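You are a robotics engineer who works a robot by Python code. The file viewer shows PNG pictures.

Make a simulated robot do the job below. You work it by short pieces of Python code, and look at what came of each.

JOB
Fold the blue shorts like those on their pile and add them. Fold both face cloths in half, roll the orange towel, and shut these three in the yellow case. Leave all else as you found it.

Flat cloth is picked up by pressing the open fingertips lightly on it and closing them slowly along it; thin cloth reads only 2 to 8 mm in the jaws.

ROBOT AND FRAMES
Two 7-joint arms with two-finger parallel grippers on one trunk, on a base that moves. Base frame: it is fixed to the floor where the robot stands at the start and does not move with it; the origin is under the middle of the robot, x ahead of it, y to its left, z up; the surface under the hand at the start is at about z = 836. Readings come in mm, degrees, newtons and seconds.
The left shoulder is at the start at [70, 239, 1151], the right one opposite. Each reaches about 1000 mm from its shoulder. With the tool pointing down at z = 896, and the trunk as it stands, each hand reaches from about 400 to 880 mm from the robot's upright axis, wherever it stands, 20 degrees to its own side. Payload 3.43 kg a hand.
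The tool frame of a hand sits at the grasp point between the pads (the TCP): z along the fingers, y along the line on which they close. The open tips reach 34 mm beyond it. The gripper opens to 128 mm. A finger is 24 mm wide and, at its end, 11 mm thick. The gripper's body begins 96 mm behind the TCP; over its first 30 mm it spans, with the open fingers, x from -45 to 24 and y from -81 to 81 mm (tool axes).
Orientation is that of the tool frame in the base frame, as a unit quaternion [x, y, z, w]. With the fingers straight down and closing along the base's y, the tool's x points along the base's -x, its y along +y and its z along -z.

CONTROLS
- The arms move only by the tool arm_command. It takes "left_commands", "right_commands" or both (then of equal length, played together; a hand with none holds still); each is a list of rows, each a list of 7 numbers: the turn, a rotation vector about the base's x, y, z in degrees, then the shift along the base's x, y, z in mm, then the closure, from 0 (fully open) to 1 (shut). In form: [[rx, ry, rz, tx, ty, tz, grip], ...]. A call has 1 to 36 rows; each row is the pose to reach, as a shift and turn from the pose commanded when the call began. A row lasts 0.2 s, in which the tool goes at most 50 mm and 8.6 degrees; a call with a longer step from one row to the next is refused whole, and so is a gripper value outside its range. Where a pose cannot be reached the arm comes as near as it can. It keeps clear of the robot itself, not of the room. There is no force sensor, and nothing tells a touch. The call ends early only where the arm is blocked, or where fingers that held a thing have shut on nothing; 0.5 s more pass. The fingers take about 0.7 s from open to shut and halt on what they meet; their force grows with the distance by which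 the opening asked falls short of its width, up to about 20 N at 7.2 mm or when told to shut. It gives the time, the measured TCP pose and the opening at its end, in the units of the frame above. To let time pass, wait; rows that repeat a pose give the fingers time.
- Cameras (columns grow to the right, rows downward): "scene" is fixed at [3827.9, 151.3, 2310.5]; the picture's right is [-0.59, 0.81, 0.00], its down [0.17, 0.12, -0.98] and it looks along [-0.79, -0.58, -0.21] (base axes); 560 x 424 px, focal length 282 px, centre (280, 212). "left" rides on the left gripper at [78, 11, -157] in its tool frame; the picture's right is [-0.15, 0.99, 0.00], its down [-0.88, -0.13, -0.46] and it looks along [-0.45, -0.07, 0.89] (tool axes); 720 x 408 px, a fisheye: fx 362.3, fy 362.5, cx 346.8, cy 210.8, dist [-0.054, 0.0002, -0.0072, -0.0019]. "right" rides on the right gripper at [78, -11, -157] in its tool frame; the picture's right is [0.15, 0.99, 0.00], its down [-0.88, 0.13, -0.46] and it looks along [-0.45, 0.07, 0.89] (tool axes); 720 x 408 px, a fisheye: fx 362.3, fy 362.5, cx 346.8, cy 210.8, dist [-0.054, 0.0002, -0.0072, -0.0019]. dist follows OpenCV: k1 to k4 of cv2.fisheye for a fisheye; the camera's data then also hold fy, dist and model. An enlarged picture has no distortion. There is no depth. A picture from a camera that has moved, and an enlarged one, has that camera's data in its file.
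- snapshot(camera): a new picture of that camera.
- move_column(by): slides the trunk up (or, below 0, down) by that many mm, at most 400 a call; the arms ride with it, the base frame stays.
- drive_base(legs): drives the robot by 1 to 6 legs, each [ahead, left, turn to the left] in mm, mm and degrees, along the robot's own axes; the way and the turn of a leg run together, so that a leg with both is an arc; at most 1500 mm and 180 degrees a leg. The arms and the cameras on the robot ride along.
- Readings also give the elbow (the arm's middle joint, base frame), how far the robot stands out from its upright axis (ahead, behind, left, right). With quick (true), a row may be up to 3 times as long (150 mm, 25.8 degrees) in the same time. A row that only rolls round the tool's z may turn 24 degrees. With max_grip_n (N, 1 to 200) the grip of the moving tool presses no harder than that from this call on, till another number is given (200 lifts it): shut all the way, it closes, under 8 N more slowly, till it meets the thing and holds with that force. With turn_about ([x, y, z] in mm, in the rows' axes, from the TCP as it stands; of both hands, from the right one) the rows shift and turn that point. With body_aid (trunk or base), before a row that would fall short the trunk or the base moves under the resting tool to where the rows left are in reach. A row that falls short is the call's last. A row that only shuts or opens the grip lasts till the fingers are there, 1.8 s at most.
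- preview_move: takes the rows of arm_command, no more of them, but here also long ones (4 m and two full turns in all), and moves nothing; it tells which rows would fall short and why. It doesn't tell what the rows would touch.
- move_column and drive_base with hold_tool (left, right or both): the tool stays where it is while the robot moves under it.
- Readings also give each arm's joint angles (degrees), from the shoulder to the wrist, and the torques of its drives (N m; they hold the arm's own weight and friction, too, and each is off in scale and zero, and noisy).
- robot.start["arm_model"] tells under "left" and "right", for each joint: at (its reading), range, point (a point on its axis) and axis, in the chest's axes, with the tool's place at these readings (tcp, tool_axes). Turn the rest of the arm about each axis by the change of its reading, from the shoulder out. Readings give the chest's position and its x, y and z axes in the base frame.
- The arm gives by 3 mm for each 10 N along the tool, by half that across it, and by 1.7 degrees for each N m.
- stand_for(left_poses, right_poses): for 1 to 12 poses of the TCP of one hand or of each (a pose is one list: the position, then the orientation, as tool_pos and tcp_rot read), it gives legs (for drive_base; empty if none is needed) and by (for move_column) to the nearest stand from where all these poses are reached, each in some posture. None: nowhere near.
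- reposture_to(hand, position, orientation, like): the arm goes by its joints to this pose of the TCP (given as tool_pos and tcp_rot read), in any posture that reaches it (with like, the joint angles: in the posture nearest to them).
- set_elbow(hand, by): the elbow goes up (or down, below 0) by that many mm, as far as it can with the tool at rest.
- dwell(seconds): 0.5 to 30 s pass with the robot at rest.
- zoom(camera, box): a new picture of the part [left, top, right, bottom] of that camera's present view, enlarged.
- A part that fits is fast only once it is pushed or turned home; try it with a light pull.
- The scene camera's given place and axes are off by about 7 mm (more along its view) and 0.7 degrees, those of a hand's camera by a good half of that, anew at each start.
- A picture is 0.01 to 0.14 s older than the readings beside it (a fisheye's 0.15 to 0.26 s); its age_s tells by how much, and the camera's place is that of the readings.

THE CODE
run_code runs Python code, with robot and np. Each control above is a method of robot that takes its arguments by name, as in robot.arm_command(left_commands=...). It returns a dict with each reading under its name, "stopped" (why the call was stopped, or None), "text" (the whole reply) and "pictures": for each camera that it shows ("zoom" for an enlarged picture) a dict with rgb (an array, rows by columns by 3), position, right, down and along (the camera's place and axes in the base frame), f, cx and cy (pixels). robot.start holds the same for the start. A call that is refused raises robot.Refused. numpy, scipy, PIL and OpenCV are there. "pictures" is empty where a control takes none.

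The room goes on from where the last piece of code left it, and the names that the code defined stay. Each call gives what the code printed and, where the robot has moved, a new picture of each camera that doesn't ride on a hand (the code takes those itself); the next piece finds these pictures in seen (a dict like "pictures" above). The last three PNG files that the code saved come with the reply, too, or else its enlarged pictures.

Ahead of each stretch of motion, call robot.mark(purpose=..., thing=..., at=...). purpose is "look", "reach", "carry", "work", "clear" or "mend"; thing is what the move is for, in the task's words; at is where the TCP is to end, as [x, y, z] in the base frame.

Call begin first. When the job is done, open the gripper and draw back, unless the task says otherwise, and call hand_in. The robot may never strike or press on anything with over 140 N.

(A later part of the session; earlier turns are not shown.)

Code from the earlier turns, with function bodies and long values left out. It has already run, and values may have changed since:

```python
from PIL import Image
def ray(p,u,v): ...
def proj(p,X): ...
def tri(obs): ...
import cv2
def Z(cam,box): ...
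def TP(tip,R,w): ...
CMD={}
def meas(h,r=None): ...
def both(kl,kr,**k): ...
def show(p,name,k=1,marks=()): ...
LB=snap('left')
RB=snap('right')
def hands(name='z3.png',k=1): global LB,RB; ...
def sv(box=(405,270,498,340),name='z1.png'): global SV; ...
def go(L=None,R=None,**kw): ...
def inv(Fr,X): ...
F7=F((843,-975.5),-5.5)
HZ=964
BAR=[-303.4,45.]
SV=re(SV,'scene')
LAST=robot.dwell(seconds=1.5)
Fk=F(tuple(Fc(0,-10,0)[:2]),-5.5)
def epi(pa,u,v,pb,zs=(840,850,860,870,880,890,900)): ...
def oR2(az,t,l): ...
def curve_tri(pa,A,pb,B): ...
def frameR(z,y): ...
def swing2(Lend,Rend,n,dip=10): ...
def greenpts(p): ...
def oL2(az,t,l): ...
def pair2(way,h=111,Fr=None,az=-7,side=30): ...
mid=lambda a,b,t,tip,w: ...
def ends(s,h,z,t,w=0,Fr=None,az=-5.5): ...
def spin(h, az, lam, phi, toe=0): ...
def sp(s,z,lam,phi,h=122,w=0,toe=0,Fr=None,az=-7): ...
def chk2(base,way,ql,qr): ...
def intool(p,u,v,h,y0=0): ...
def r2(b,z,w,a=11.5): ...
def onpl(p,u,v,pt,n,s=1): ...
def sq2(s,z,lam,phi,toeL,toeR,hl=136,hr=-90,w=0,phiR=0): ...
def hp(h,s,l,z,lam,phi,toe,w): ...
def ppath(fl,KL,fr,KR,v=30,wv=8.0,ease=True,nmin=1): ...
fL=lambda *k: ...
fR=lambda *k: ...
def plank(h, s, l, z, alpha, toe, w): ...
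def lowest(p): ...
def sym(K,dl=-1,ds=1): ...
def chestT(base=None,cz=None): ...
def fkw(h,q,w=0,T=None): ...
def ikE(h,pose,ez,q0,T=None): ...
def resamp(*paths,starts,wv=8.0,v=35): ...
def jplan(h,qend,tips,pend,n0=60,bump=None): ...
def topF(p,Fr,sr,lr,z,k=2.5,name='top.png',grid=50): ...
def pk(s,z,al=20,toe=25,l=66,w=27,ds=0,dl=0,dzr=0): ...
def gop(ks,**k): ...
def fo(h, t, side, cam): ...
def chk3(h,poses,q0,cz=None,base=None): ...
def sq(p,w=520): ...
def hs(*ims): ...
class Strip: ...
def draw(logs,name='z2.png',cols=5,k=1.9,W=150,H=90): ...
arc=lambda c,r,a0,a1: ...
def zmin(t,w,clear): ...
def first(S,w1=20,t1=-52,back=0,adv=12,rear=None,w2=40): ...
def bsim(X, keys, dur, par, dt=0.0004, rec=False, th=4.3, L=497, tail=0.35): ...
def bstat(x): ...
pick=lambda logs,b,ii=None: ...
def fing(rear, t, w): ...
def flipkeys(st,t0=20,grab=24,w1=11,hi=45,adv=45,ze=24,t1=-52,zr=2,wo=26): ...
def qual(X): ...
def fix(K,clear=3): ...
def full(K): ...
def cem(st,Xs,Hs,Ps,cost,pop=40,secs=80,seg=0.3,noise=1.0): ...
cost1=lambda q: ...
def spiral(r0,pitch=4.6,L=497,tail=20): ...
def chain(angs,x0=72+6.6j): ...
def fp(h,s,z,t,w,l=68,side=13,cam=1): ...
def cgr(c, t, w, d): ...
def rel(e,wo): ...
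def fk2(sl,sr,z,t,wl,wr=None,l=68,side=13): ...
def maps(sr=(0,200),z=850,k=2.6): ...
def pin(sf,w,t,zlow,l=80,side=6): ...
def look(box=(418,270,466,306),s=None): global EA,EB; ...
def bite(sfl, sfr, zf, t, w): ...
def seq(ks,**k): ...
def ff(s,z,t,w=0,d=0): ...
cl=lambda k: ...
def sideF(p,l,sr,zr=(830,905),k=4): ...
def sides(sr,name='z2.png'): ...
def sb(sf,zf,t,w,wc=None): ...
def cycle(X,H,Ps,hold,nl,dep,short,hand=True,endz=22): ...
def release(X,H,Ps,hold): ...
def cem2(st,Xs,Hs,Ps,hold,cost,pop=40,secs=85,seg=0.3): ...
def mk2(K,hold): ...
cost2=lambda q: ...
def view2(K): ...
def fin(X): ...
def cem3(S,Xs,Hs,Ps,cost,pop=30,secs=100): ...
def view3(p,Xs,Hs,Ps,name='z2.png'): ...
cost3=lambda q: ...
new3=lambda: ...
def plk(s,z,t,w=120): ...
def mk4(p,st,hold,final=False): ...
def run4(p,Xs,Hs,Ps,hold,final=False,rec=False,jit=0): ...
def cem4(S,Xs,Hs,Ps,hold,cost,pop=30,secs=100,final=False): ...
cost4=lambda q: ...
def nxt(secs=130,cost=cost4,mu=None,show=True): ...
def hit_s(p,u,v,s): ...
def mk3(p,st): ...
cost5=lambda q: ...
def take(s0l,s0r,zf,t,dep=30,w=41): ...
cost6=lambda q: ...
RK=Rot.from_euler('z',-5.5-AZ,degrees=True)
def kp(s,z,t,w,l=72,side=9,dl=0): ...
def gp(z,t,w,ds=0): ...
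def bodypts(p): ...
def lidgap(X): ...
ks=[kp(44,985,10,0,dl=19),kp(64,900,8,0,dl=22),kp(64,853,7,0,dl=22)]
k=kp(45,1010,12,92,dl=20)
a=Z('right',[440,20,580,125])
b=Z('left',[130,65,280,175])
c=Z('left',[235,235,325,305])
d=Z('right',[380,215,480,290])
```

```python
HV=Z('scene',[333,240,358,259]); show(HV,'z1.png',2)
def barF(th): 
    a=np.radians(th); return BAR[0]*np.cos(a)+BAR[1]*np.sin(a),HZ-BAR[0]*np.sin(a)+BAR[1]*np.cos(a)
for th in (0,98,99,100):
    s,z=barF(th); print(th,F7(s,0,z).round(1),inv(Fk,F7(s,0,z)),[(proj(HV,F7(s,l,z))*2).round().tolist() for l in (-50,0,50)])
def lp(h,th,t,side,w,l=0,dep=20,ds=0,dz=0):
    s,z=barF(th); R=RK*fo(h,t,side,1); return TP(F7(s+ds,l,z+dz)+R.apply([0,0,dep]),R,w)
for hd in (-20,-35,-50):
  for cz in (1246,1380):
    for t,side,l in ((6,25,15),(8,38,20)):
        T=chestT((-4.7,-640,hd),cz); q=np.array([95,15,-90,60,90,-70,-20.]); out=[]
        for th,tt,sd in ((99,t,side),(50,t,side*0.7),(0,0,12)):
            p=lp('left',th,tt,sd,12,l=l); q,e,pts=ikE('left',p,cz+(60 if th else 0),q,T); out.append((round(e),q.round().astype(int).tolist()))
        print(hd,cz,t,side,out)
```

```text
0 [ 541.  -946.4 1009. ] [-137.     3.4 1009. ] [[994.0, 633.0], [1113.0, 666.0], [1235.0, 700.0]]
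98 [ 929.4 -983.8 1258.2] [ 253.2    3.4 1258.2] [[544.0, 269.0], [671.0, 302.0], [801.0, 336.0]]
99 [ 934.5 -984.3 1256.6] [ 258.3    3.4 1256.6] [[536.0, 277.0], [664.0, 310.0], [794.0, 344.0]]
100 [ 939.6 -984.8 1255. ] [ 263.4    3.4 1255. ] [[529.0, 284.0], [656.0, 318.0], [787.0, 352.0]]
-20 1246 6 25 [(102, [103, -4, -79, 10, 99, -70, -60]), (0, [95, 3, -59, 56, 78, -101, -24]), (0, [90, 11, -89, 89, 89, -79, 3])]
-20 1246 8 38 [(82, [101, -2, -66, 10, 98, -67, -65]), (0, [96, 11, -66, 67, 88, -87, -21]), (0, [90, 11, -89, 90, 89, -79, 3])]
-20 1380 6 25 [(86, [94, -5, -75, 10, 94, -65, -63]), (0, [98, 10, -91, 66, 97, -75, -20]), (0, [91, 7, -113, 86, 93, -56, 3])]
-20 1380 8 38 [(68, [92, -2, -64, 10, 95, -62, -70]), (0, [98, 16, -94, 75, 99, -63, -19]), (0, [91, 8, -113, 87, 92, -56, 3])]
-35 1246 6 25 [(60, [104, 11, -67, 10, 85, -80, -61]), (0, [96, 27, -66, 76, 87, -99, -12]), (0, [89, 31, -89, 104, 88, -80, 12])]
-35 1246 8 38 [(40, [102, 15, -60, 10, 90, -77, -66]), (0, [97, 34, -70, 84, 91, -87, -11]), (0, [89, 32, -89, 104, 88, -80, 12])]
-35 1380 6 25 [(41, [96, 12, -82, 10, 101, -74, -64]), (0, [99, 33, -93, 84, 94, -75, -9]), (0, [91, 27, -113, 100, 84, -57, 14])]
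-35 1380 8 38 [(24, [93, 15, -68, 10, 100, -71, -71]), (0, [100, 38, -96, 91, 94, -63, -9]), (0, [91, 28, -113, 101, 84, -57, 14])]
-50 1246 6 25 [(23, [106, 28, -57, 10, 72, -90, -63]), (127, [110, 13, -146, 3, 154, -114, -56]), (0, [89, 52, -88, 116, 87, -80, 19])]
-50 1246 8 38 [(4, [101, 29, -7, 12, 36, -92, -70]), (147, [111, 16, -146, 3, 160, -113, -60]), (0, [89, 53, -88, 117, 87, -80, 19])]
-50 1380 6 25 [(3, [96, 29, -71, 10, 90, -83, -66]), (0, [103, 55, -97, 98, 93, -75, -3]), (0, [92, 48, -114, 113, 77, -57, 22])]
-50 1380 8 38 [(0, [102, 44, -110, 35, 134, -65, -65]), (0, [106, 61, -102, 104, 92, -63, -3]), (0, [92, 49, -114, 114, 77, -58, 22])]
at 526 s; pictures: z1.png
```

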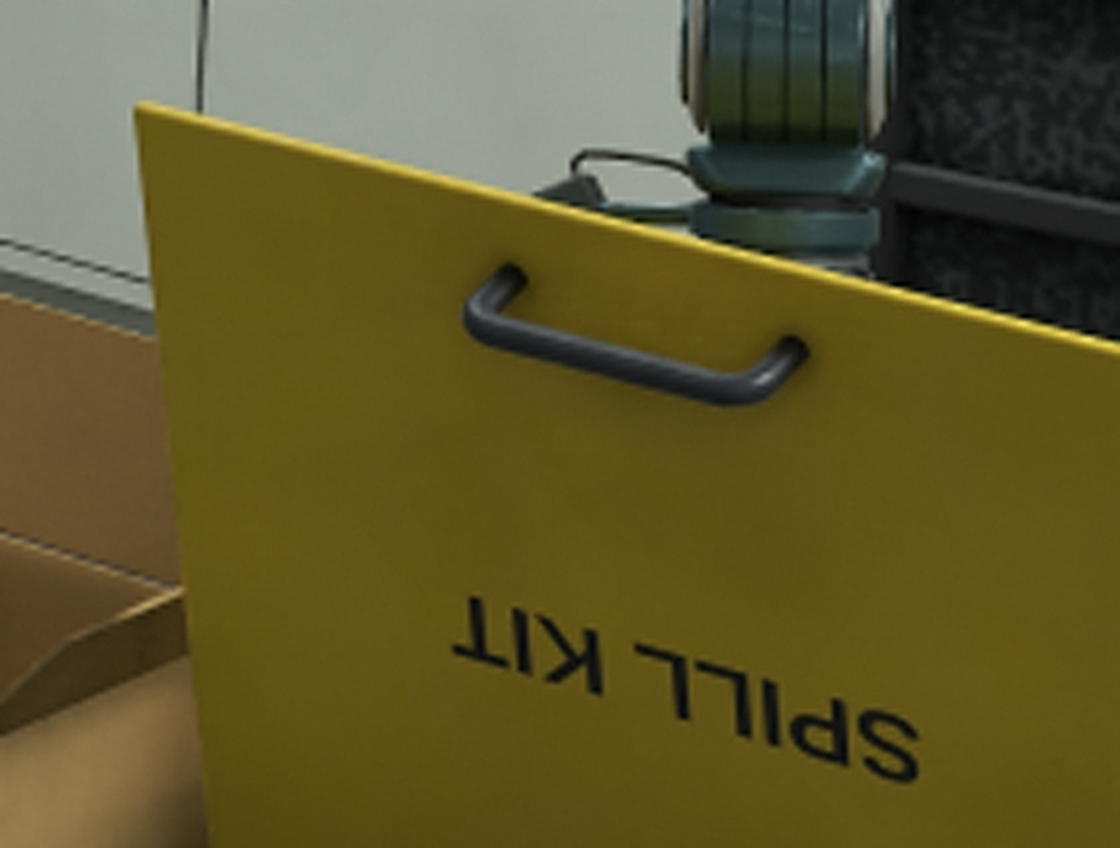

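```python
print('cam R',(proj(HV,RB['position'])*2).round())
CV=Z('scene',[328,232,392,290]); show(CV,'z1.png',2); im=np.array(Image.open('z1.png').convert('RGB'))
def dot(X,c): u=(proj(CV,X)*2).round().astype(int); cv2.circle(im,tuple(int(x) for x in u),4,c,-1)
for p in (LB,RB): dot(p['position'],(255,0,0))
for h in ('left','right'): dot(meas(h).tip(),(255,0,255))
for s,l,z in ((170,208,968),(-157,208,968),(170,-214,968),(170,208,836),(170,-214,836),(-157,208,836)): dot(Fk(s,l,z),(0,255,255))
for th in (99,105):
    a=np.radians(th)
    for l in (208,-214): dot(Fk(172-330*np.cos(a)+8*np.sin(a),l,964+330*np.sin(a)+8*np.cos(a)),(0,0,255) if th==99 else (0,255,0))
Image.fromarray(im).save('z1.png')
a=Z('left',[560,0,720,160]); b=Z('right',[0,0,160,160]); Image.fromarray(hs(sq(a,500),sq(b,500))).save('z2.png')
```

```text
cam R [576. 236.]
at 526 s; pictures: z1.png, z2.png
```

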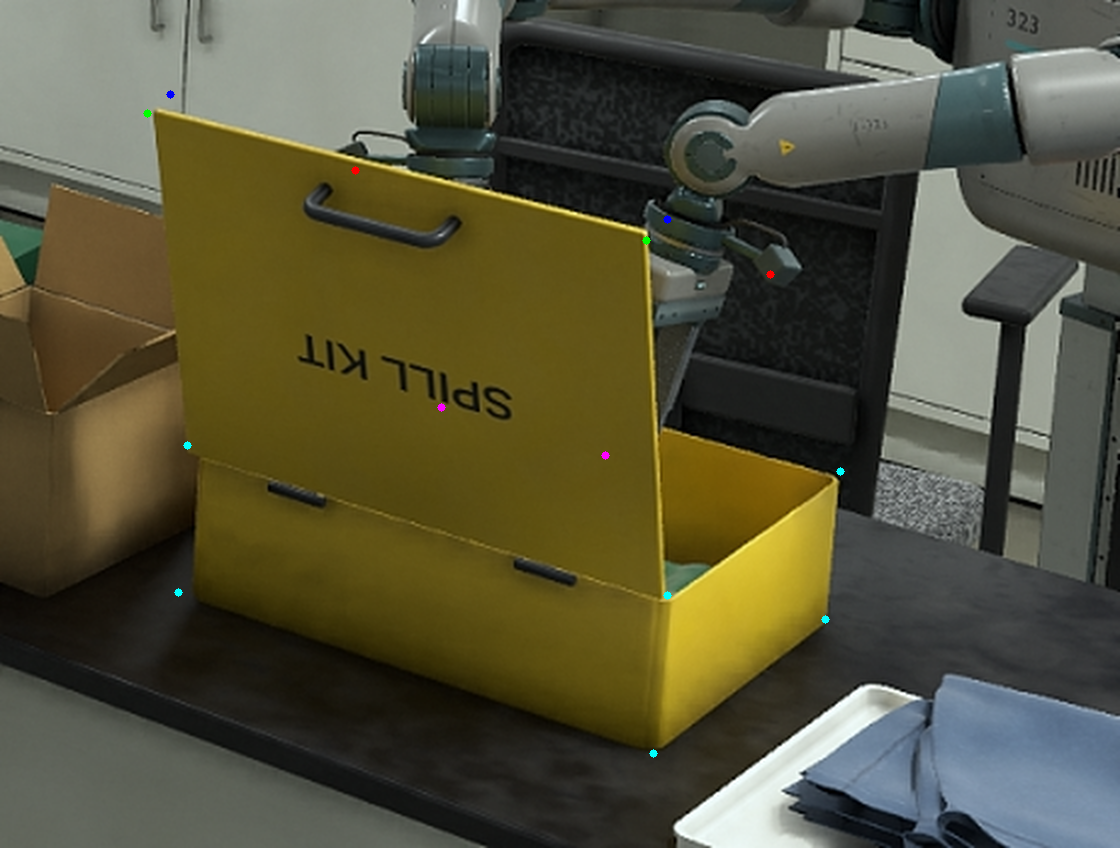

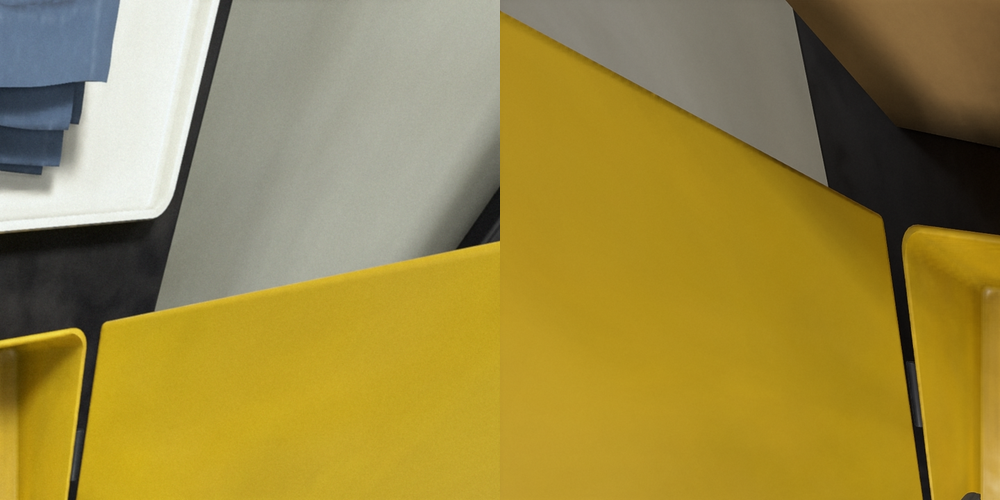

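```python
from scipy.optimize import brentq
def oncyl(p,u,v,R,hs_=171,hz=964):
    o,d=ray(p,u,v); f=lambda t:(lambda q:np.hypot(q[0]-hs_,q[2]-hz)-R)(inv(Fk,o+t*d).astype(float))
    t0=(Fk(280,0,1240)-o)@d; ts=t0+np.linspace(-150,150,301); return [inv(Fk,o+t*d).tolist() for t in ts if abs(f(t))<0.15][:1],ts,o,d
for nm,(u,v) in dict(barmid=(612,360),postR=(512,274),postL=(796,348),corner=(140,104)).items():
    o,d=ray(HV,u/2,v/2); print(nm,[hit.tolist() for hit in [inv(Fk,o+((Fk(s,0,0)-o)@(Fk(1,0,0)-Fk(0,0,0)))/(d@(Fk(1,0,0)-Fk(0,0,0)))*d) for s in (250,270,290)]])
HS,HZ2=171,964
def barK(th): 
    a=np.radians(th); return HS+BAR[0]*np.cos(a)+BAR[1]*np.sin(a),HZ2-BAR[0]*np.sin(a)+BAR[1]*np.cos(a)
print([np.round(barK(t),1).tolist() for t in (0,102,103,104,105)])
def lk(th,t,side,w,l=10,dep=18,ds=0,dz=0):
    s,z=barK(th); R=RK*fo('left',t,side,1); return TP(Fk(s+ds,l,z+dz)+R.apply([0,0,dep]),R,w)
for hd,cz in ((-60,1400),(-70,1400),(-70,1440)):
    T=chestT((2,-642,hd),cz); q=np.array([100,35,-95,60,100,-70,-40.]); print(hd,cz)
    for th,tt,sd,dep in ((104,3,28,-60),(104,3,28,18),(80,3,25,18),(50,0,18,18),(25,0,12,18),(0,0,8,18)):
        p=lk(th,tt,sd,12,dep=dep); q,e,pts=ikE('left',p,cz+(40 if th>30 else -20),q,T); print('  ',th,round(e),q.round().astype(int).tolist(),pts[3].round().tolist())
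```

```text
barmid [[250.0, -19.3, 1230.1], [270.0, -9.0, 1237.9], [290.0, 1.3, 1245.8]]
postR [[250.0, -60.5, 1252.1], [270.0, -49.9, 1259.8], [290.0, -39.3, 1267.4]]
postL [[250.0, 50.2, 1252.0], [270.0, 60.0, 1259.7], [290.0, 69.8, 1267.4]]
corner [[250.0, -215.0, 1279.9], [270.0, -203.3, 1287.4], [290.0, -191.6, 1294.8]]
[[-132.4, 1009.0], [278.1, 1251.4], [283.1, 1249.5], [288.1, 1247.5], [293.0, 1245.4]]
-60 1400
   104 1 [95, 42, -4, 14, 27, -97, -72] [649.0, -720.0, 1465.0]
   104 3 [91, 41, -22, 10, 47, -88, -71] [646.0, -740.0, 1439.0]
   80 74 [101, 35, -146, 3, 162, -99, -70] [627.0, -781.0, 1445.0]
   50 0 [104, 70, -99, 102, 97, -76, -4] [671.0, -540.0, 1440.0]
   25 0 [83, 67, -85, 116, 84, -79, 13] [675.0, -563.0, 1380.0]
   0 0 [88, 60, -111, 117, 74, -63, 25] [674.0, -615.0, 1380.0]
-70 1400
   104 0 [98, 67, -66, 34, 88, -93, -59] [677.0, -676.0, 1440.0]
   104 0 [103, 66, -101, 33, 115, -78, -61] [676.0, -688.0, 1440.0]
   80 0 [120, 81, -111, 78, 102, -77, -30] [676.0, -571.0, 1440.0]
   50 0 [144, 84, -138, 107, 98, -76, -4] [670.0, -540.0, 1440.0]
   25 0 [68, 83, -70, 122, 84, -79, 14] [676.0, -563.0, 1380.0]
   0 0 [86, 75, -111, 123, 71, -63, 26] [681.0, -618.0, 1380.0]
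-70 1440
   104 0 [103, 71, -91, 38, 106, -83, -59] [679.0, -653.0, 1480.0]
   104 0 [106, 66, -120, 35, 130, -70, -64] [676.0, -685.0, 1480.0]
   80 0 [126, 81, -124, 79, 105, -70, -31] [675.0, -566.0, 1480.0]
   50 0 [145, 84, -146, 108, 96, -70, -5] [670.0, -539.0, 1477.0]
   25 0 [73, 83, -82, 121, 81, -72, 14] [676.0, -566.0, 1420.0]
   0 0 [88, 73, -120, 120, 68, -56, 29] [681.0, -639.0, 1420.0]
at 526 s; pictures: none, as the robot has not moved
```

```python
for u,v in ((905,95),(510,25),(1000,300)):
    o,d=ray(CV,u/2,v/2); print([(o+(x-o[0])/d[0]*d).round().tolist() for x in (200,0,-200,-400)])
RE=331
def ek(th,t,side,w,d,up=None,l=130,dr=0):
    # lid edge d mm in from the tips; up = its distance from the upper pad (default: centred)
    a=np.radians(th+1.2); E=Fk(HS-(RE+dr)*np.cos(a),l,HZ2+(RE+dr)*np.sin(a)); u=np.radians(t); es=Fk(1,0,0)-Fk(0,0,0)
    f=np.sin(u)*es+[0,0,-np.cos(u)]; y=np.cos(u)*es+[0,0,np.sin(u)]; up=w/2 if up is None else up
    return TP(E+d*f+(up-w/2)*y,RK*fo('left',t,side,1),w)
q=np.array(LAST['left_joint angles'],float)
for l in (130,160):
  for t0,sd in ((40,20),(46,20)):
    print(l,t0,sd); q=np.array(LAST['left_joint angles'],float)
    for th,t,s_,w,d,up in ((104.3,t0,sd,60,-25,22),(104.3,t0,sd,50,18,4),(85,t0,sd*0.8,34,20,4),(60,t0,sd*0.6,22,22,6),(40,50,8,14,22,7),(15,58,4,18,18,13),(3,62,2,22,10,18)):
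        p=ek(th,t,s_,w,d,up,l); q,e,pts=ikE('left',p,1300 if th>50 else 1230,q); print('  ',th,round(e),q.round().astype(int).tolist(),'elb',pts[3].round().tolist(),'wr',pts[5].round().tolist())
```

```text
[[200.0, -809.0, 1192.0], [0.0, -862.0, 1130.0], [-200.0, -915.0, 1068.0], [-400.0, -968.0, 1006.0]]
[[200.0, -1173.0, 1186.0], [0.0, -1246.0, 1124.0], [-200.0, -1319.0, 1062.0], [-400.0, -1392.0, 1000.0]]
[[200.0, -711.0, 1023.0], [0.0, -758.0, 951.0], [-200.0, -806.0, 880.0], [-400.0, -853.0, 809.0]]
130 40 20
   104.3 0 [93, 4, -30, 43, 34, -85, -62] elb [551.0, -578.0, 1300.0] wr [772.0, -749.0, 1491.0]
   104.3 0 [93, 8, -48, 41, 50, -76, -58] elb [559.0, -554.0, 1300.0] wr [790.0, -751.0, 1450.0]
   85 0 [94, 18, -60, 72, 56, -88, -35] elb [571.0, -487.0, 1300.0] wr [682.0, -758.0, 1469.0]
   60 0 [95, 22, -68, 100, 59, -99, -11] elb [574.0, -455.0, 1300.0] wr [548.0, -764.0, 1436.0]
   40 0 [86, 18, -70, 121, 43, -114, 3] elb [574.0, -484.0, 1234.0] wr [428.0, -771.0, 1340.0]
   15 0 [94, 11, -104, 130, 38, -114, 37] elb [564.0, -544.0, 1272.0] wr [335.0, -780.0, 1193.0]
   3 0 [95, 2, -119, 128, 37, -114, 52] elb [545.0, -603.0, 1271.0] wr [307.0, -787.0, 1116.0]
130 46 20
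   104.3 0 [94, 13, -53, 54, 50, -77, -51] elb [566.0, -521.0, 1300.0] wr [751.0, -747.0, 1471.0]
   104.3 0 [94, 14, -63, 51, 57, -68, -50] elb [568.0, -515.0, 1300.0] wr [773.0, -749.0, 1432.0]
   85 0 [95, 20, -65, 78, 53, -83, -30] elb [573.0, -468.0, 1300.0] wr [664.0, -756.0, 1451.0]
   60 0 [95, 23, -70, 104, 54, -97, -8] elb [574.0, -448.0, 1300.0] wr [530.0, -762.0, 1419.0]
   40 0 [86, 18, -70, 121, 43, -114, 3] elb [574.0, -484.0, 1234.0] wr [428.0, -771.0, 1340.0]
   15 0 [94, 11, -104, 130, 38, -114, 37] elb [564.0, -544.0, 1272.0] wr [335.0, -780.0, 1193.0]
   3 0 [95, 2, -119, 128, 37, -114, 52] elb [545.0, -603.0, 1271.0] wr [307.0, -787.0, 1116.0]
160 40 20
   104.3 0 [93, 10, -39, 47, 44, -85, -59] elb [563.0, -538.0, 1300.0] wr [775.0, -719.0, 1491.0]
   104.3 0 [94, 13, -54, 46, 56, -76, -57] elb [567.0, -518.0, 1300.0] wr [793.0, -721.0, 1450.0]
   85 0 [95, 22, -61, 75, 58, -88, -35] elb [574.0, -457.0, 1300.0] wr [685.0, -728.0, 1469.0]
   60 0 [95, 26, -68, 103, 60, -98, -11] elb [574.0, -425.0, 1300.0] wr [550.0, -734.0, 1436.0]
   40 0 [86, 22, -69, 124, 44, -114, 3] elb [576.0, -455.0, 1232.0] wr [431.0, -741.0, 1340.0]
   15 0 [94, 14, -106, 134, 38, -114, 38] elb [569.0, -518.0, 1277.0] wr [338.0, -750.0, 1193.0]
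   3 0 [96, 4, -122, 132, 37, -114, 55] elb [551.0, -585.0, 1280.0] wr [310.0, -757.0, 1116.0]
160 46 20
   104.3 0 [94, 17, -56, 58, 54, -76, -50] elb [571.0, -490.0, 1300.0] wr [754.0, -717.0, 1471.0]
   104.3 0 [95, 18, -65, 55, 60, -68, -50] elb [572.0, -484.0, 1300.0] wr [776.0, -719.0, 1432.0]
   85 0 [95, 24, -66, 81, 55, -83, -31] elb [574.0, -439.0, 1300.0] wr [667.0, -727.0, 1451.0]
   60 0 [95, 27, -70, 107, 55, -97, -9] elb [573.0, -418.0, 1300.0] wr [532.0, -732.0, 1419.0]
   40 0 [86, 22, -69, 124, 44, -114, 3] elb [576.0, -455.0, 1232.0] wr [431.0, -741.0, 1340.0]
   15 0 [94, 14, -106, 134, 38, -114, 38] elb [569.0, -518.0, 1277.0] wr [338.0, -750.0, 1193.0]
   3 0 [96, 4, -122, 132, 37, -114, 55] elb [551.0, -585.0, 1280.0] wr [310.0, -757.0, 1116.0]
at 526 s; pictures: none, as the robot has not moved
```

```python
LE=150
def ek(th,t,side,w,d,up=None,dr=0):
    a=np.radians(th+1.2); E=Fk(HS-(RE+dr)*np.cos(a),LE,HZ2+(RE+dr)*np.sin(a)); u=np.radians(t); es=Fk(1,0,0)-Fk(0,0,0)
    f=np.sin(u)*es+[0,0,-np.cos(u)]; y=np.cos(u)*es+[0,0,np.sin(u)]; up=w/2 if up is None else up
    return TP(E+d*f+(up-w/2)*y,RK*fo('left',t,side,1),w)
q=np.array(LAST['left_joint angles'],float)
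for th,t,s_,w,d,up in ((104.3,42,20,64,-28,24),(104.3,42,20,52,20,5),(80,42,20,32,22,4),(48,42,20,16,24,7),(20,42,20,22,22,16),(3,42,18,26,12,23)):
    p=ek(th,t,s_,w,d,up); q,e,pts=ikE('left',p,1310,q); print('  ',th,round(e),q.round().astype(int).tolist())
pre=ek(104.3,42,20,64,-28,24); print(inv(Fk,pre.tip()))
kl=[CMD['left'],TP(Fk(85,120,1150),RK*fo('left',24,13,1),80),TP(Fk(165,142,1285),RK*fo('left',38,18,1),66),pre]
kr=[CMD['right'],TP(Fk(-30,-70,1060),RK*fo('right',12,9,1),110),TP(Fk(-285,-160,1100),RK*fo('right',12,9,1),128)]
Lp,Rp=both(kl,kr,v=36)
def lidgap2(X,th=104.5):
    Q=np.array([inv(Fk,x) for x in X]); a=np.radians(th+1); u=np.array([-np.cos(a),np.sin(a)]); r=np.c_[Q[:,0]-HS,Q[:,2]-HZ2]; al=np.clip(r@u,0,RE); dl=np.maximum(np.abs(Q[:,1])-212,0)
    return np.sqrt(((r-al[:,None]*u)**2).sum(1)+dl**2).min()
print([round(lidgap2(bodypts(p))) for p in Lp])
robot.mark(purpose='reach',thing='yellow case lid',at=pre.p.round().tolist())
go(Lp,Rp); hands(); CV=Z('scene',[340,222,385,256]); show(CV,'z1.png',2)
```

```text
104.3 0 [95, 13, -50, 50, 52, -80, -54]
   104.3 0 [96, 15, -63, 47, 62, -71, -53]
   80 0 [97, 26, -68, 84, 63, -81, -28]
   48 0 [98, 32, -78, 117, 61, -86, 1]
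   20 0 [99, 30, -99, 134, 47, -84, 27]
   3 0 [100, 22, -116, 136, 36, -82, 43]
[ 234.8  150.  1298.4]
[97, 99, 100, 99, 97, 93, 85, 72, 56, 45, 46]
t 528.6 stopped None base [-4.7, -640.3, -20.1]
  left tip [ 924.9 -836.  1299.2] err [-0.1  0.1  0.8] 0.2 w 64.3 q [116, 17, -105, 51, 97, -57, -47] elb [535.0, -482.0, 1421.0]
  right tip [  378.2 -1094.1  1100.6] err [0.1 0.8 0.6] 0.2 w 128.0 q [116, 65, -102, 124, 104, -79, -48] elb [30.0, -1308.0, 1333.1]
at 529 s; pictures: scene, z3.png, z1.png
```

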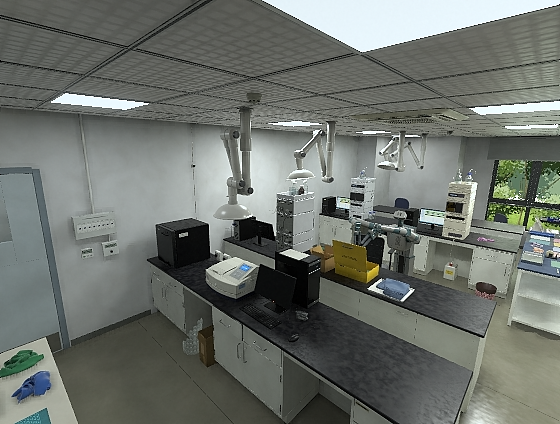

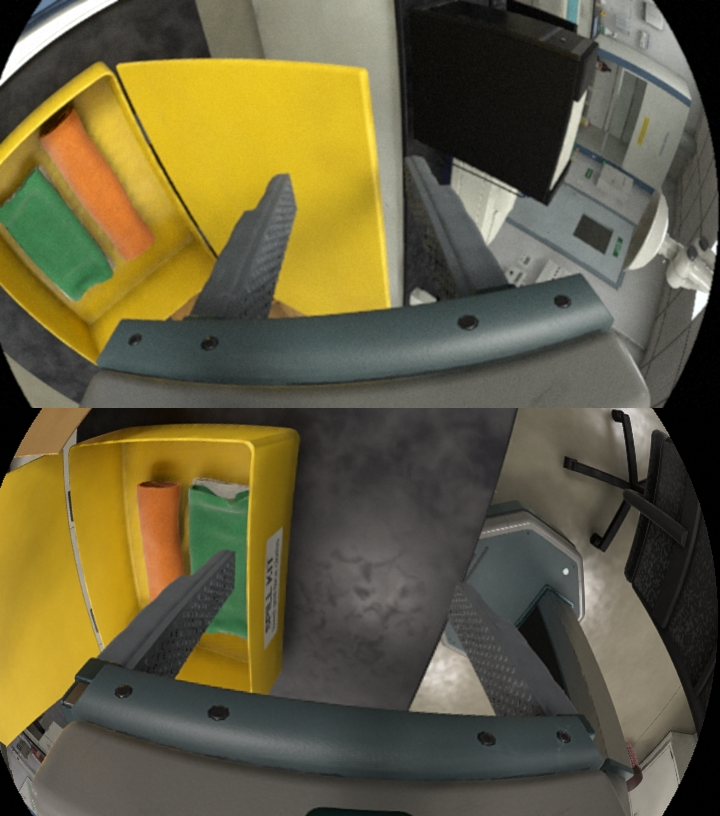

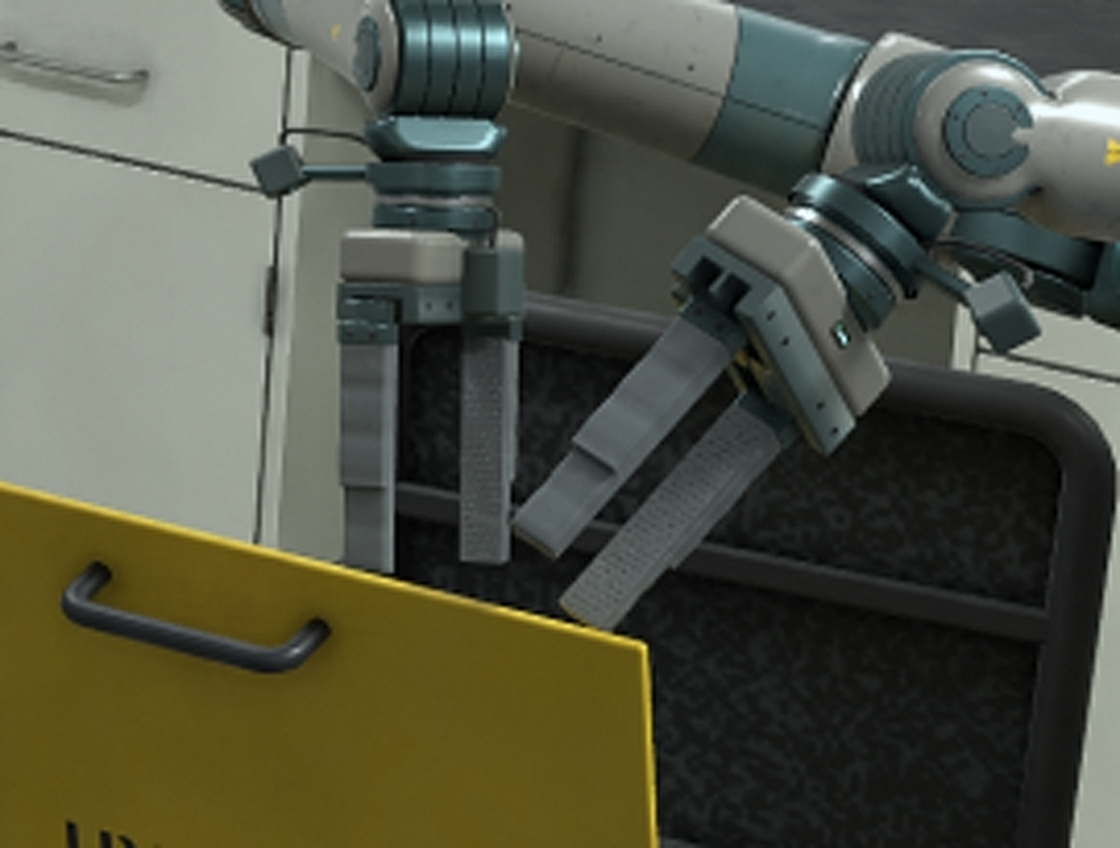

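```python
import inspect
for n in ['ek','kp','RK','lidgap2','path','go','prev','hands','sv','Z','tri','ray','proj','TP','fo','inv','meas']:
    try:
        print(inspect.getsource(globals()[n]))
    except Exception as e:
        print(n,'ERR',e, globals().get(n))
print(LE,HS,HZ2,RE)
print(CMD['left'].tip(), inv(Fk,CMD['left'].tip()))
```

```text
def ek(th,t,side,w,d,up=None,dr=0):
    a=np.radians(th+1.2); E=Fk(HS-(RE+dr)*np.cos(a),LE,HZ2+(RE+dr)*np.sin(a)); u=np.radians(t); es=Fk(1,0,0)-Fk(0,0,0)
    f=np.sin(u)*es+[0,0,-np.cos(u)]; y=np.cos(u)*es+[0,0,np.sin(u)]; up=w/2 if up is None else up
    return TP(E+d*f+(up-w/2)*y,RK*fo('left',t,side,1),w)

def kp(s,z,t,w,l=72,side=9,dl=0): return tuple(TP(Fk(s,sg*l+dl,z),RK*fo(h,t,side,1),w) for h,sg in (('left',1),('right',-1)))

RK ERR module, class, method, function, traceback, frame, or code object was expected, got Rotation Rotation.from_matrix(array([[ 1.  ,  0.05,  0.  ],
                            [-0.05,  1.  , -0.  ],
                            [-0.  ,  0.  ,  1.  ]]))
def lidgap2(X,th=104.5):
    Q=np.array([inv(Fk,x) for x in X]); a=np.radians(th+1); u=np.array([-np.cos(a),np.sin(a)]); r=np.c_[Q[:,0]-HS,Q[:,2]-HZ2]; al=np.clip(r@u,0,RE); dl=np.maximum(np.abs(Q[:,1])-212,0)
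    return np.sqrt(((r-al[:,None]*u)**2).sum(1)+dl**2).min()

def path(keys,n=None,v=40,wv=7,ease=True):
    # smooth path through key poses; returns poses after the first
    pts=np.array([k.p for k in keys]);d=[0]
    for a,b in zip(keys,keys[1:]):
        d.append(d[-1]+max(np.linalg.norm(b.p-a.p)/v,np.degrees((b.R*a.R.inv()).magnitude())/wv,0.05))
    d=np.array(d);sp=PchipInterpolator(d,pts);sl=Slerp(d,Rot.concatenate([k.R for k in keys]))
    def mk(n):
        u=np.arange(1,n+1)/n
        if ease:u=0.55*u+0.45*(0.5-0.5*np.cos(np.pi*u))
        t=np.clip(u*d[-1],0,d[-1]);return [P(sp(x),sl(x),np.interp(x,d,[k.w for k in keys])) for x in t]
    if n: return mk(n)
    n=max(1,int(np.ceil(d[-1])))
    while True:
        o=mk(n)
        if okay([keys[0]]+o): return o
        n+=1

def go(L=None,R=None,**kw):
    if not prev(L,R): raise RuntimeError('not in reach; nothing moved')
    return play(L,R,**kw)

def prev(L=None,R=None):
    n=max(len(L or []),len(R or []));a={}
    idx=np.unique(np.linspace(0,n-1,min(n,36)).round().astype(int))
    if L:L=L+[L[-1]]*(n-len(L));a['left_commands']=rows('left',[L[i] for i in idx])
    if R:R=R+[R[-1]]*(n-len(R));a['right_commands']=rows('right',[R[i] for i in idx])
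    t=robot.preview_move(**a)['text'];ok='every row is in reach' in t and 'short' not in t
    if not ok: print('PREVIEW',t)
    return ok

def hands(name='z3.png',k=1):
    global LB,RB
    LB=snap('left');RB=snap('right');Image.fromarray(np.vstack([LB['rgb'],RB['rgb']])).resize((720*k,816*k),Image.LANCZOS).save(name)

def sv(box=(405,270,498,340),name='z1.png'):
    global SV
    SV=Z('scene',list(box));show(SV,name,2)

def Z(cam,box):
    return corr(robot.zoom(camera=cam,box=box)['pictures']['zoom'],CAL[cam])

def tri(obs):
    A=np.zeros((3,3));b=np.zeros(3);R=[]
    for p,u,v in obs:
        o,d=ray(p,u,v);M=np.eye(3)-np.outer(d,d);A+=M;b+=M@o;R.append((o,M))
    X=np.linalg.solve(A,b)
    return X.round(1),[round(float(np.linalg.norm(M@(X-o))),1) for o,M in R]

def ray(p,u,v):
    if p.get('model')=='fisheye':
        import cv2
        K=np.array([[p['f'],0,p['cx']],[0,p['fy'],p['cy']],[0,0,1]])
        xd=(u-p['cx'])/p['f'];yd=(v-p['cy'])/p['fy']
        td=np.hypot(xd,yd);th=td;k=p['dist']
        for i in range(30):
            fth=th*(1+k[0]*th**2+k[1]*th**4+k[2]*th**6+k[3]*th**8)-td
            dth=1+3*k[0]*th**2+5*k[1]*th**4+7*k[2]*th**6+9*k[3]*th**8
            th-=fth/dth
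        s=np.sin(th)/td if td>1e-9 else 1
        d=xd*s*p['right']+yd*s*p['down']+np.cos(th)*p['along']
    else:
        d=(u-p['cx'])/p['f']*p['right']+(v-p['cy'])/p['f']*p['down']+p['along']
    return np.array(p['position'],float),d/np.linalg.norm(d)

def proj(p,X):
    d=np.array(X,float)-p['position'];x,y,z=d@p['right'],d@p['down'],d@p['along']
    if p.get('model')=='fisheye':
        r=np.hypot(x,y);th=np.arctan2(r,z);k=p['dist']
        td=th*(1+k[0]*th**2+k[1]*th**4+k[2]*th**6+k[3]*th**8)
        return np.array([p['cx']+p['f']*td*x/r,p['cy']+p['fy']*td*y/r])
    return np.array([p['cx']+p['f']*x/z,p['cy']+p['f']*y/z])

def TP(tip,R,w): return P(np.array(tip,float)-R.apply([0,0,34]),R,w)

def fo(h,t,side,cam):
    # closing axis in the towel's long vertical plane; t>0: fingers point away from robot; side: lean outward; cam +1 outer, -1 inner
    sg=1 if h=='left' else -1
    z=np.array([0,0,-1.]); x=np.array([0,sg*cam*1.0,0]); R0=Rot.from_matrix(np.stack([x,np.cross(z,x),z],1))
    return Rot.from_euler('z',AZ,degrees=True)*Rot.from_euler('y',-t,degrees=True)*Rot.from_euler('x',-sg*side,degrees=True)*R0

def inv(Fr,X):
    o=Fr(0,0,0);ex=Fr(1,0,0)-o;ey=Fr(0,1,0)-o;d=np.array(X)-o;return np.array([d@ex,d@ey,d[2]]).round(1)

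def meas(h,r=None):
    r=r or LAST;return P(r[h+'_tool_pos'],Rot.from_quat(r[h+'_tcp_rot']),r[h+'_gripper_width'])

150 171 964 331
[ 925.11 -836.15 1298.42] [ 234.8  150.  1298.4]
at 529 s; pictures: none, as the robot has not moved
```

```python
from PIL import ImageDraw
hands()
sv((328,222,398,290))
def lidpts(th,r,l):
    a=np.radians(th+1.2); return Fk(HS-r*np.cos(a),l,HZ2+r*np.sin(a))
def over(p,name,th=104.3,k=2):
    im=Image.fromarray(p['rgb']).resize((p['rgb'].shape[1]*k,p['rgb'].shape[0]*k),Image.LANCZOS); d=ImageDraw.Draw(im)
    for l in np.linspace(-212,212,41):
        u=proj(p,lidpts(th,RE,l))*k; d.ellipse([u[0]-2,u[1]-2,u[0]+2,u[1]+2],fill=(255,0,0))
    for r in np.linspace(0,RE,20):
        for l in (-212,212):
            u=proj(p,lidpts(th,r,l))*k; d.ellipse([u[0]-2,u[1]-2,u[0]+2,u[1]+2],fill=(0,0,255))
    u=proj(p,lidpts(th,RE,LE))*k; d.ellipse([u[0]-4,u[1]-4,u[0]+4,u[1]+4],outline=(0,255,0))
    im.save(name)
over(LB,'z2.png'); over(SV,'z1.png',k=2)
```

```text
at 529 s; pictures: z3.png, z2.png, z1.png
```

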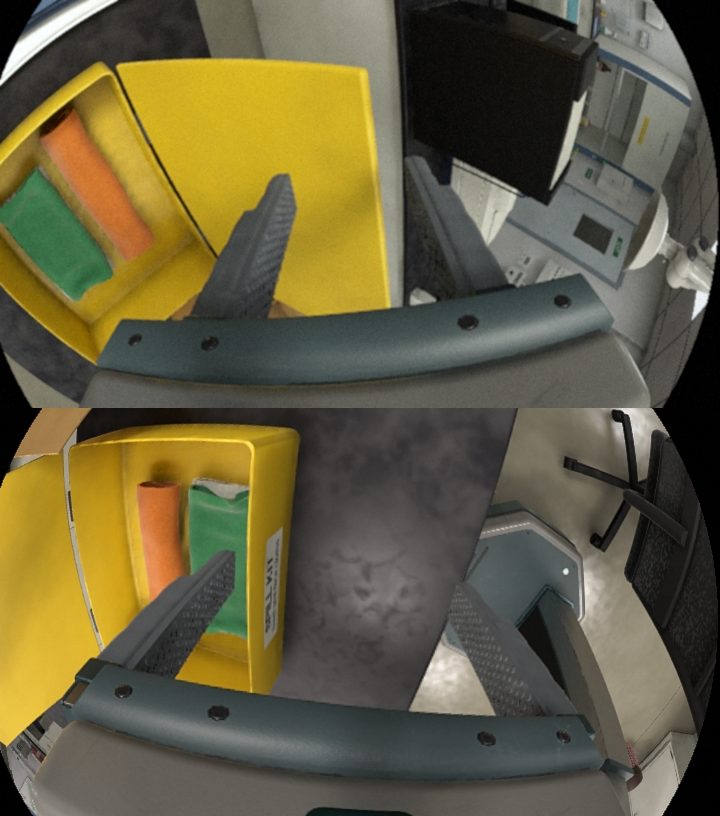

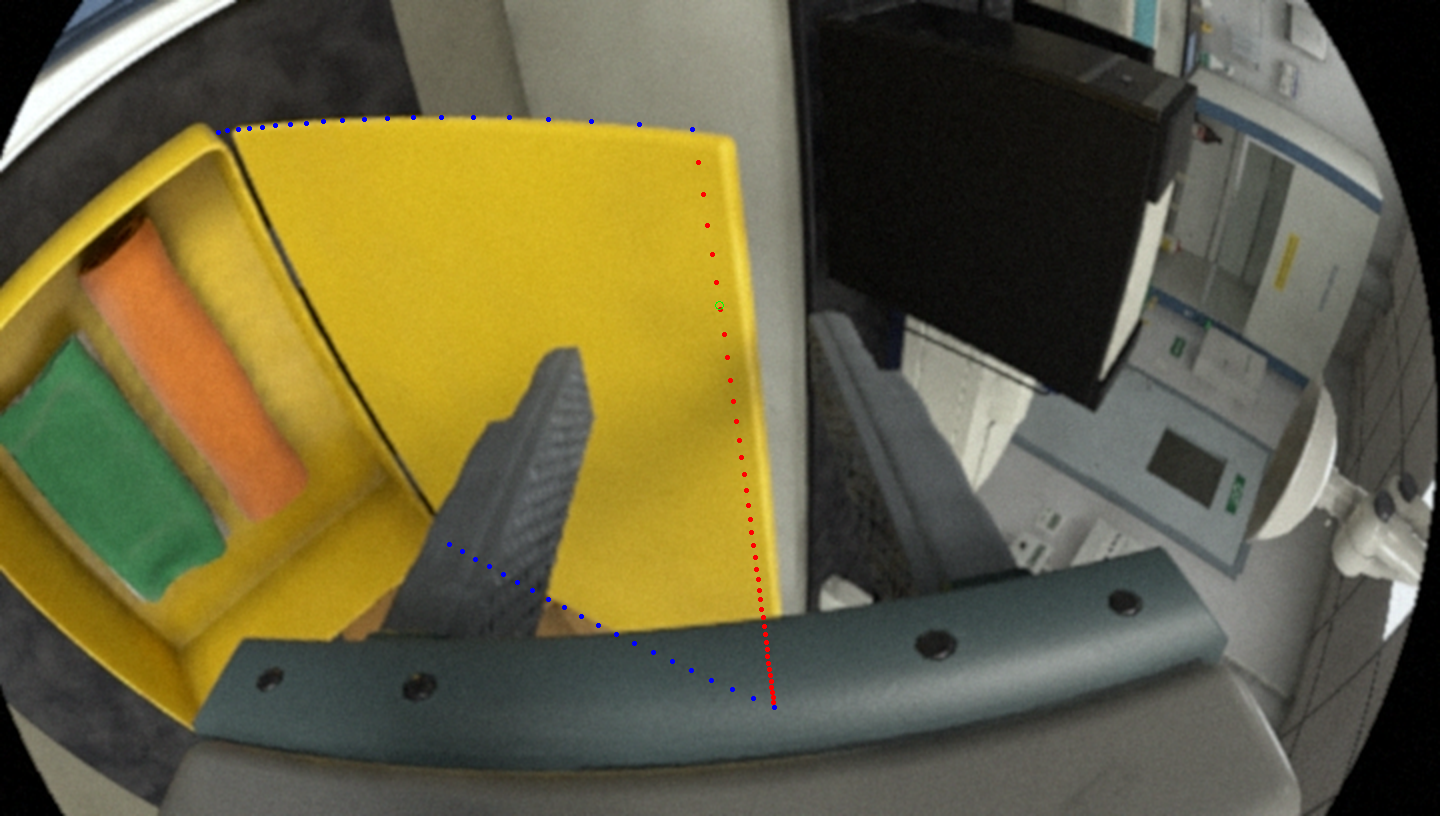

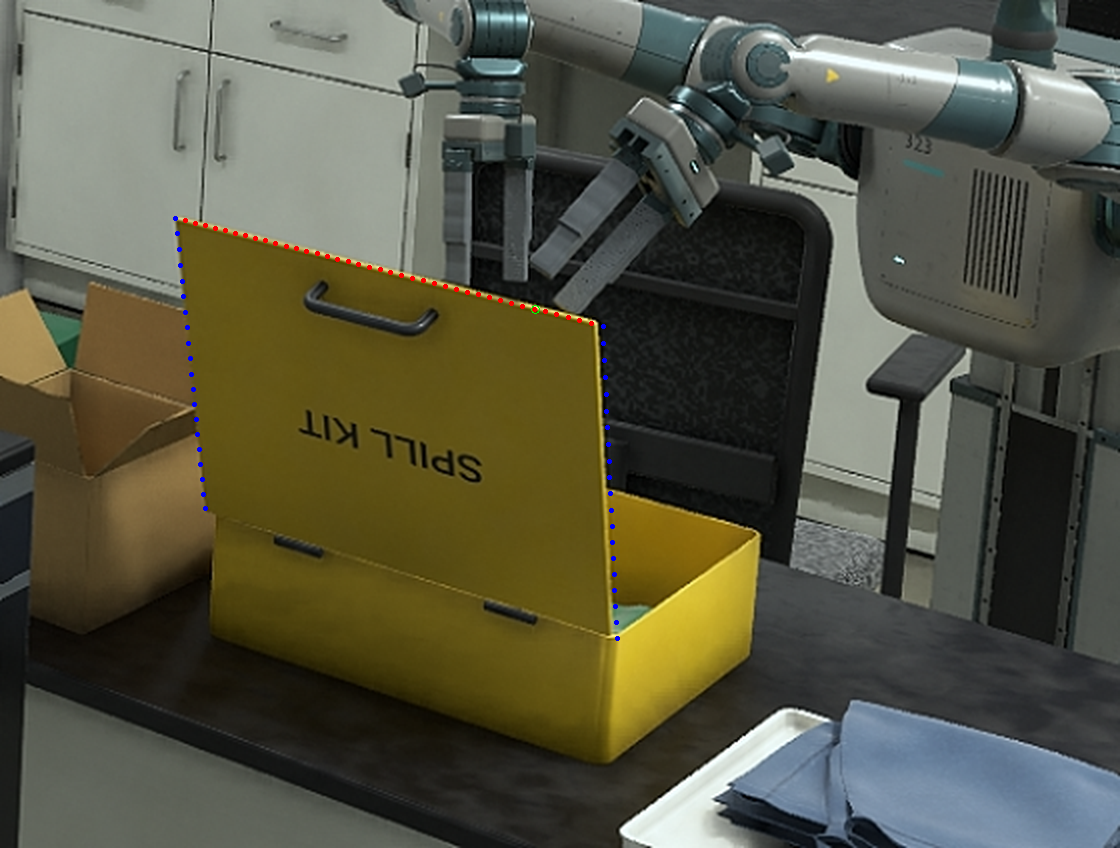

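```python
X,e=tri([(LB,366,69.5),(SV,299.5,160.5)]); print(inv(Fk,X),e)
q=inv(Fk,X); print('r',np.hypot(q[0]-HS,q[2]-HZ2),'a',np.degrees(np.arctan2(q[2]-HZ2,-(q[0]-HS))))
# edge in LB: find yellow boundary
im=LB['rgb'].astype(float); yel=(im[...,0]-im[...,2])
pts=[]
for v in range(80,300,20):
    row=yel[v,330:400]; i=np.where(row>70)[0].max(); pts.append((330+i+0.5,v))
print(pts)
# tool frame of edge: intersect rays with planes
M=meas('left')
for r in (331,335,340):
  for th in (104.3,105.5,107):
    errs=[]
    for (u,v) in pts:
        o,d=ray(LB,u,v); A=lidpts(th,r,0); B=lidpts(th,r,100); e_=(B-A)/100; n=np.cross(d,e_); n/=np.linalg.norm(n); errs.append((A-o)@n)
    print(r,th,np.round(errs,1))
EZ=Z('left',[300,30,460,200]); show(EZ,'z2.png',1)
CZ=Z('scene',[358,240,372,254]); show(CZ,'z1.png',1)
```

```text
[ 265.7  209.4 1290.1] [1.4, 1.4]
r 339.5722309023515 a 106.19338789655558
[(np.float64(368.5), 80), (np.float64(371.5), 100), (np.float64(373.5), 120), (np.float64(375.5), 140), (np.float64(377.5), 160), (np.float64(379.5), 180), (np.float64(381.5), 200), (np.float64(383.5), 220), (np.float64(385.5), 240), (np.float64(386.5), 260), (np.float64(388.5), 280)]
331 104.3 [-10.8 -11.1 -10.9 -10.7 -10.6 -10.5 -10.5 -10.5 -10.6  -9.9 -10.2]
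331 105.5 [-7.4 -7.7 -7.5 -7.3 -7.2 -7.1 -7.1 -7.1 -7.2 -6.5 -6.7]
331 107 [-3.3 -3.6 -3.4 -3.2 -3.1 -3.  -3.  -3.  -3.1 -2.4 -2.6]
335 104.3 [-7.4 -7.7 -7.4 -7.3 -7.2 -7.1 -7.  -7.1 -7.2 -6.5 -6.7]
335 105.5 [-3.9 -4.2 -4.  -3.8 -3.7 -3.6 -3.6 -3.6 -3.7 -3.  -3.2]
335 107 [ 0.3 -0.1  0.2  0.3  0.5  0.6  0.6  0.6  0.5  1.2  0.9]
340 104.3 [-3.  -3.3 -3.1 -3.  -2.8 -2.8 -2.7 -2.7 -2.8 -2.2 -2.4]
340 105.5 [0.5 0.2 0.4 0.6 0.7 0.8 0.8 0.8 0.7 1.4 1.1]
340 107 [4.7 4.4 4.6 4.8 4.9 5.  5.  5.  4.9 5.6 5.4]
at 529 s; pictures: z2.png, z1.png
```

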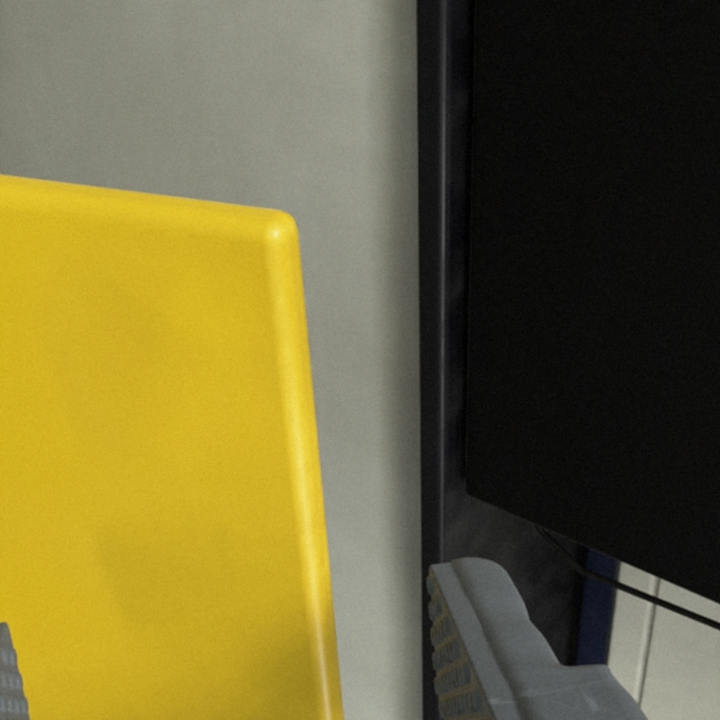

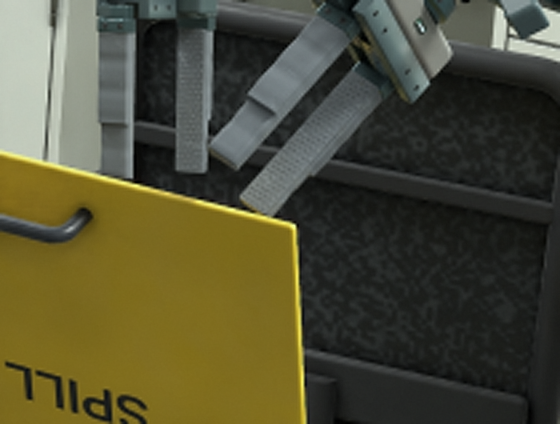

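```python
M=meas('left'); print(M.w)
def fing(M):
    out=[]
    for sg in (1,-1):
        for x in (-12,12):
            for y in (M.w/2,M.w/2+11):
                out.append(M.p+M.R.apply([x,sg*y,34]))
    return out
k=2
im=Image.fromarray(CZ['rgb']).resize((CZ['rgb'].shape[1]*k,CZ['rgb'].shape[0]*k),Image.LANCZOS); d=ImageDraw.Draw(im)
for X in fing(M):
    u=proj(CZ,X)*k; d.ellipse([u[0]-2,u[1]-2,u[0]+2,u[1]+2],fill=(255,0,0))
for X in fing(meas('right')):
    u=proj(CZ,X)*k; d.ellipse([u[0]-2,u[1]-2,u[0]+2,u[1]+2],fill=(0,255,0))
im.save('z1.png')
X,e=tri([(EZ,292,214),(CZ,295,224)]); print(inv(Fk,X),e)
print(CZ['f'], np.linalg.norm(X-CZ['position'])/CZ['f'])
k=2
im=Image.fromarray(LB['rgb']).resize((1440,816),Image.LANCZOS); d=ImageDraw.Draw(im)
for X in fing(M):
    u=proj(LB,X)*k; d.ellipse([u[0]-2,u[1]-2,u[0]+2,u[1]+2],fill=(255,0,0))
im.save('z2.png')
```

```text
64.3
[ 266.9  208.5 1289.7] [0.8, 0.8]
4510.3 0.7050882305565422
at 529 s; pictures: z1.png, z2.png
```

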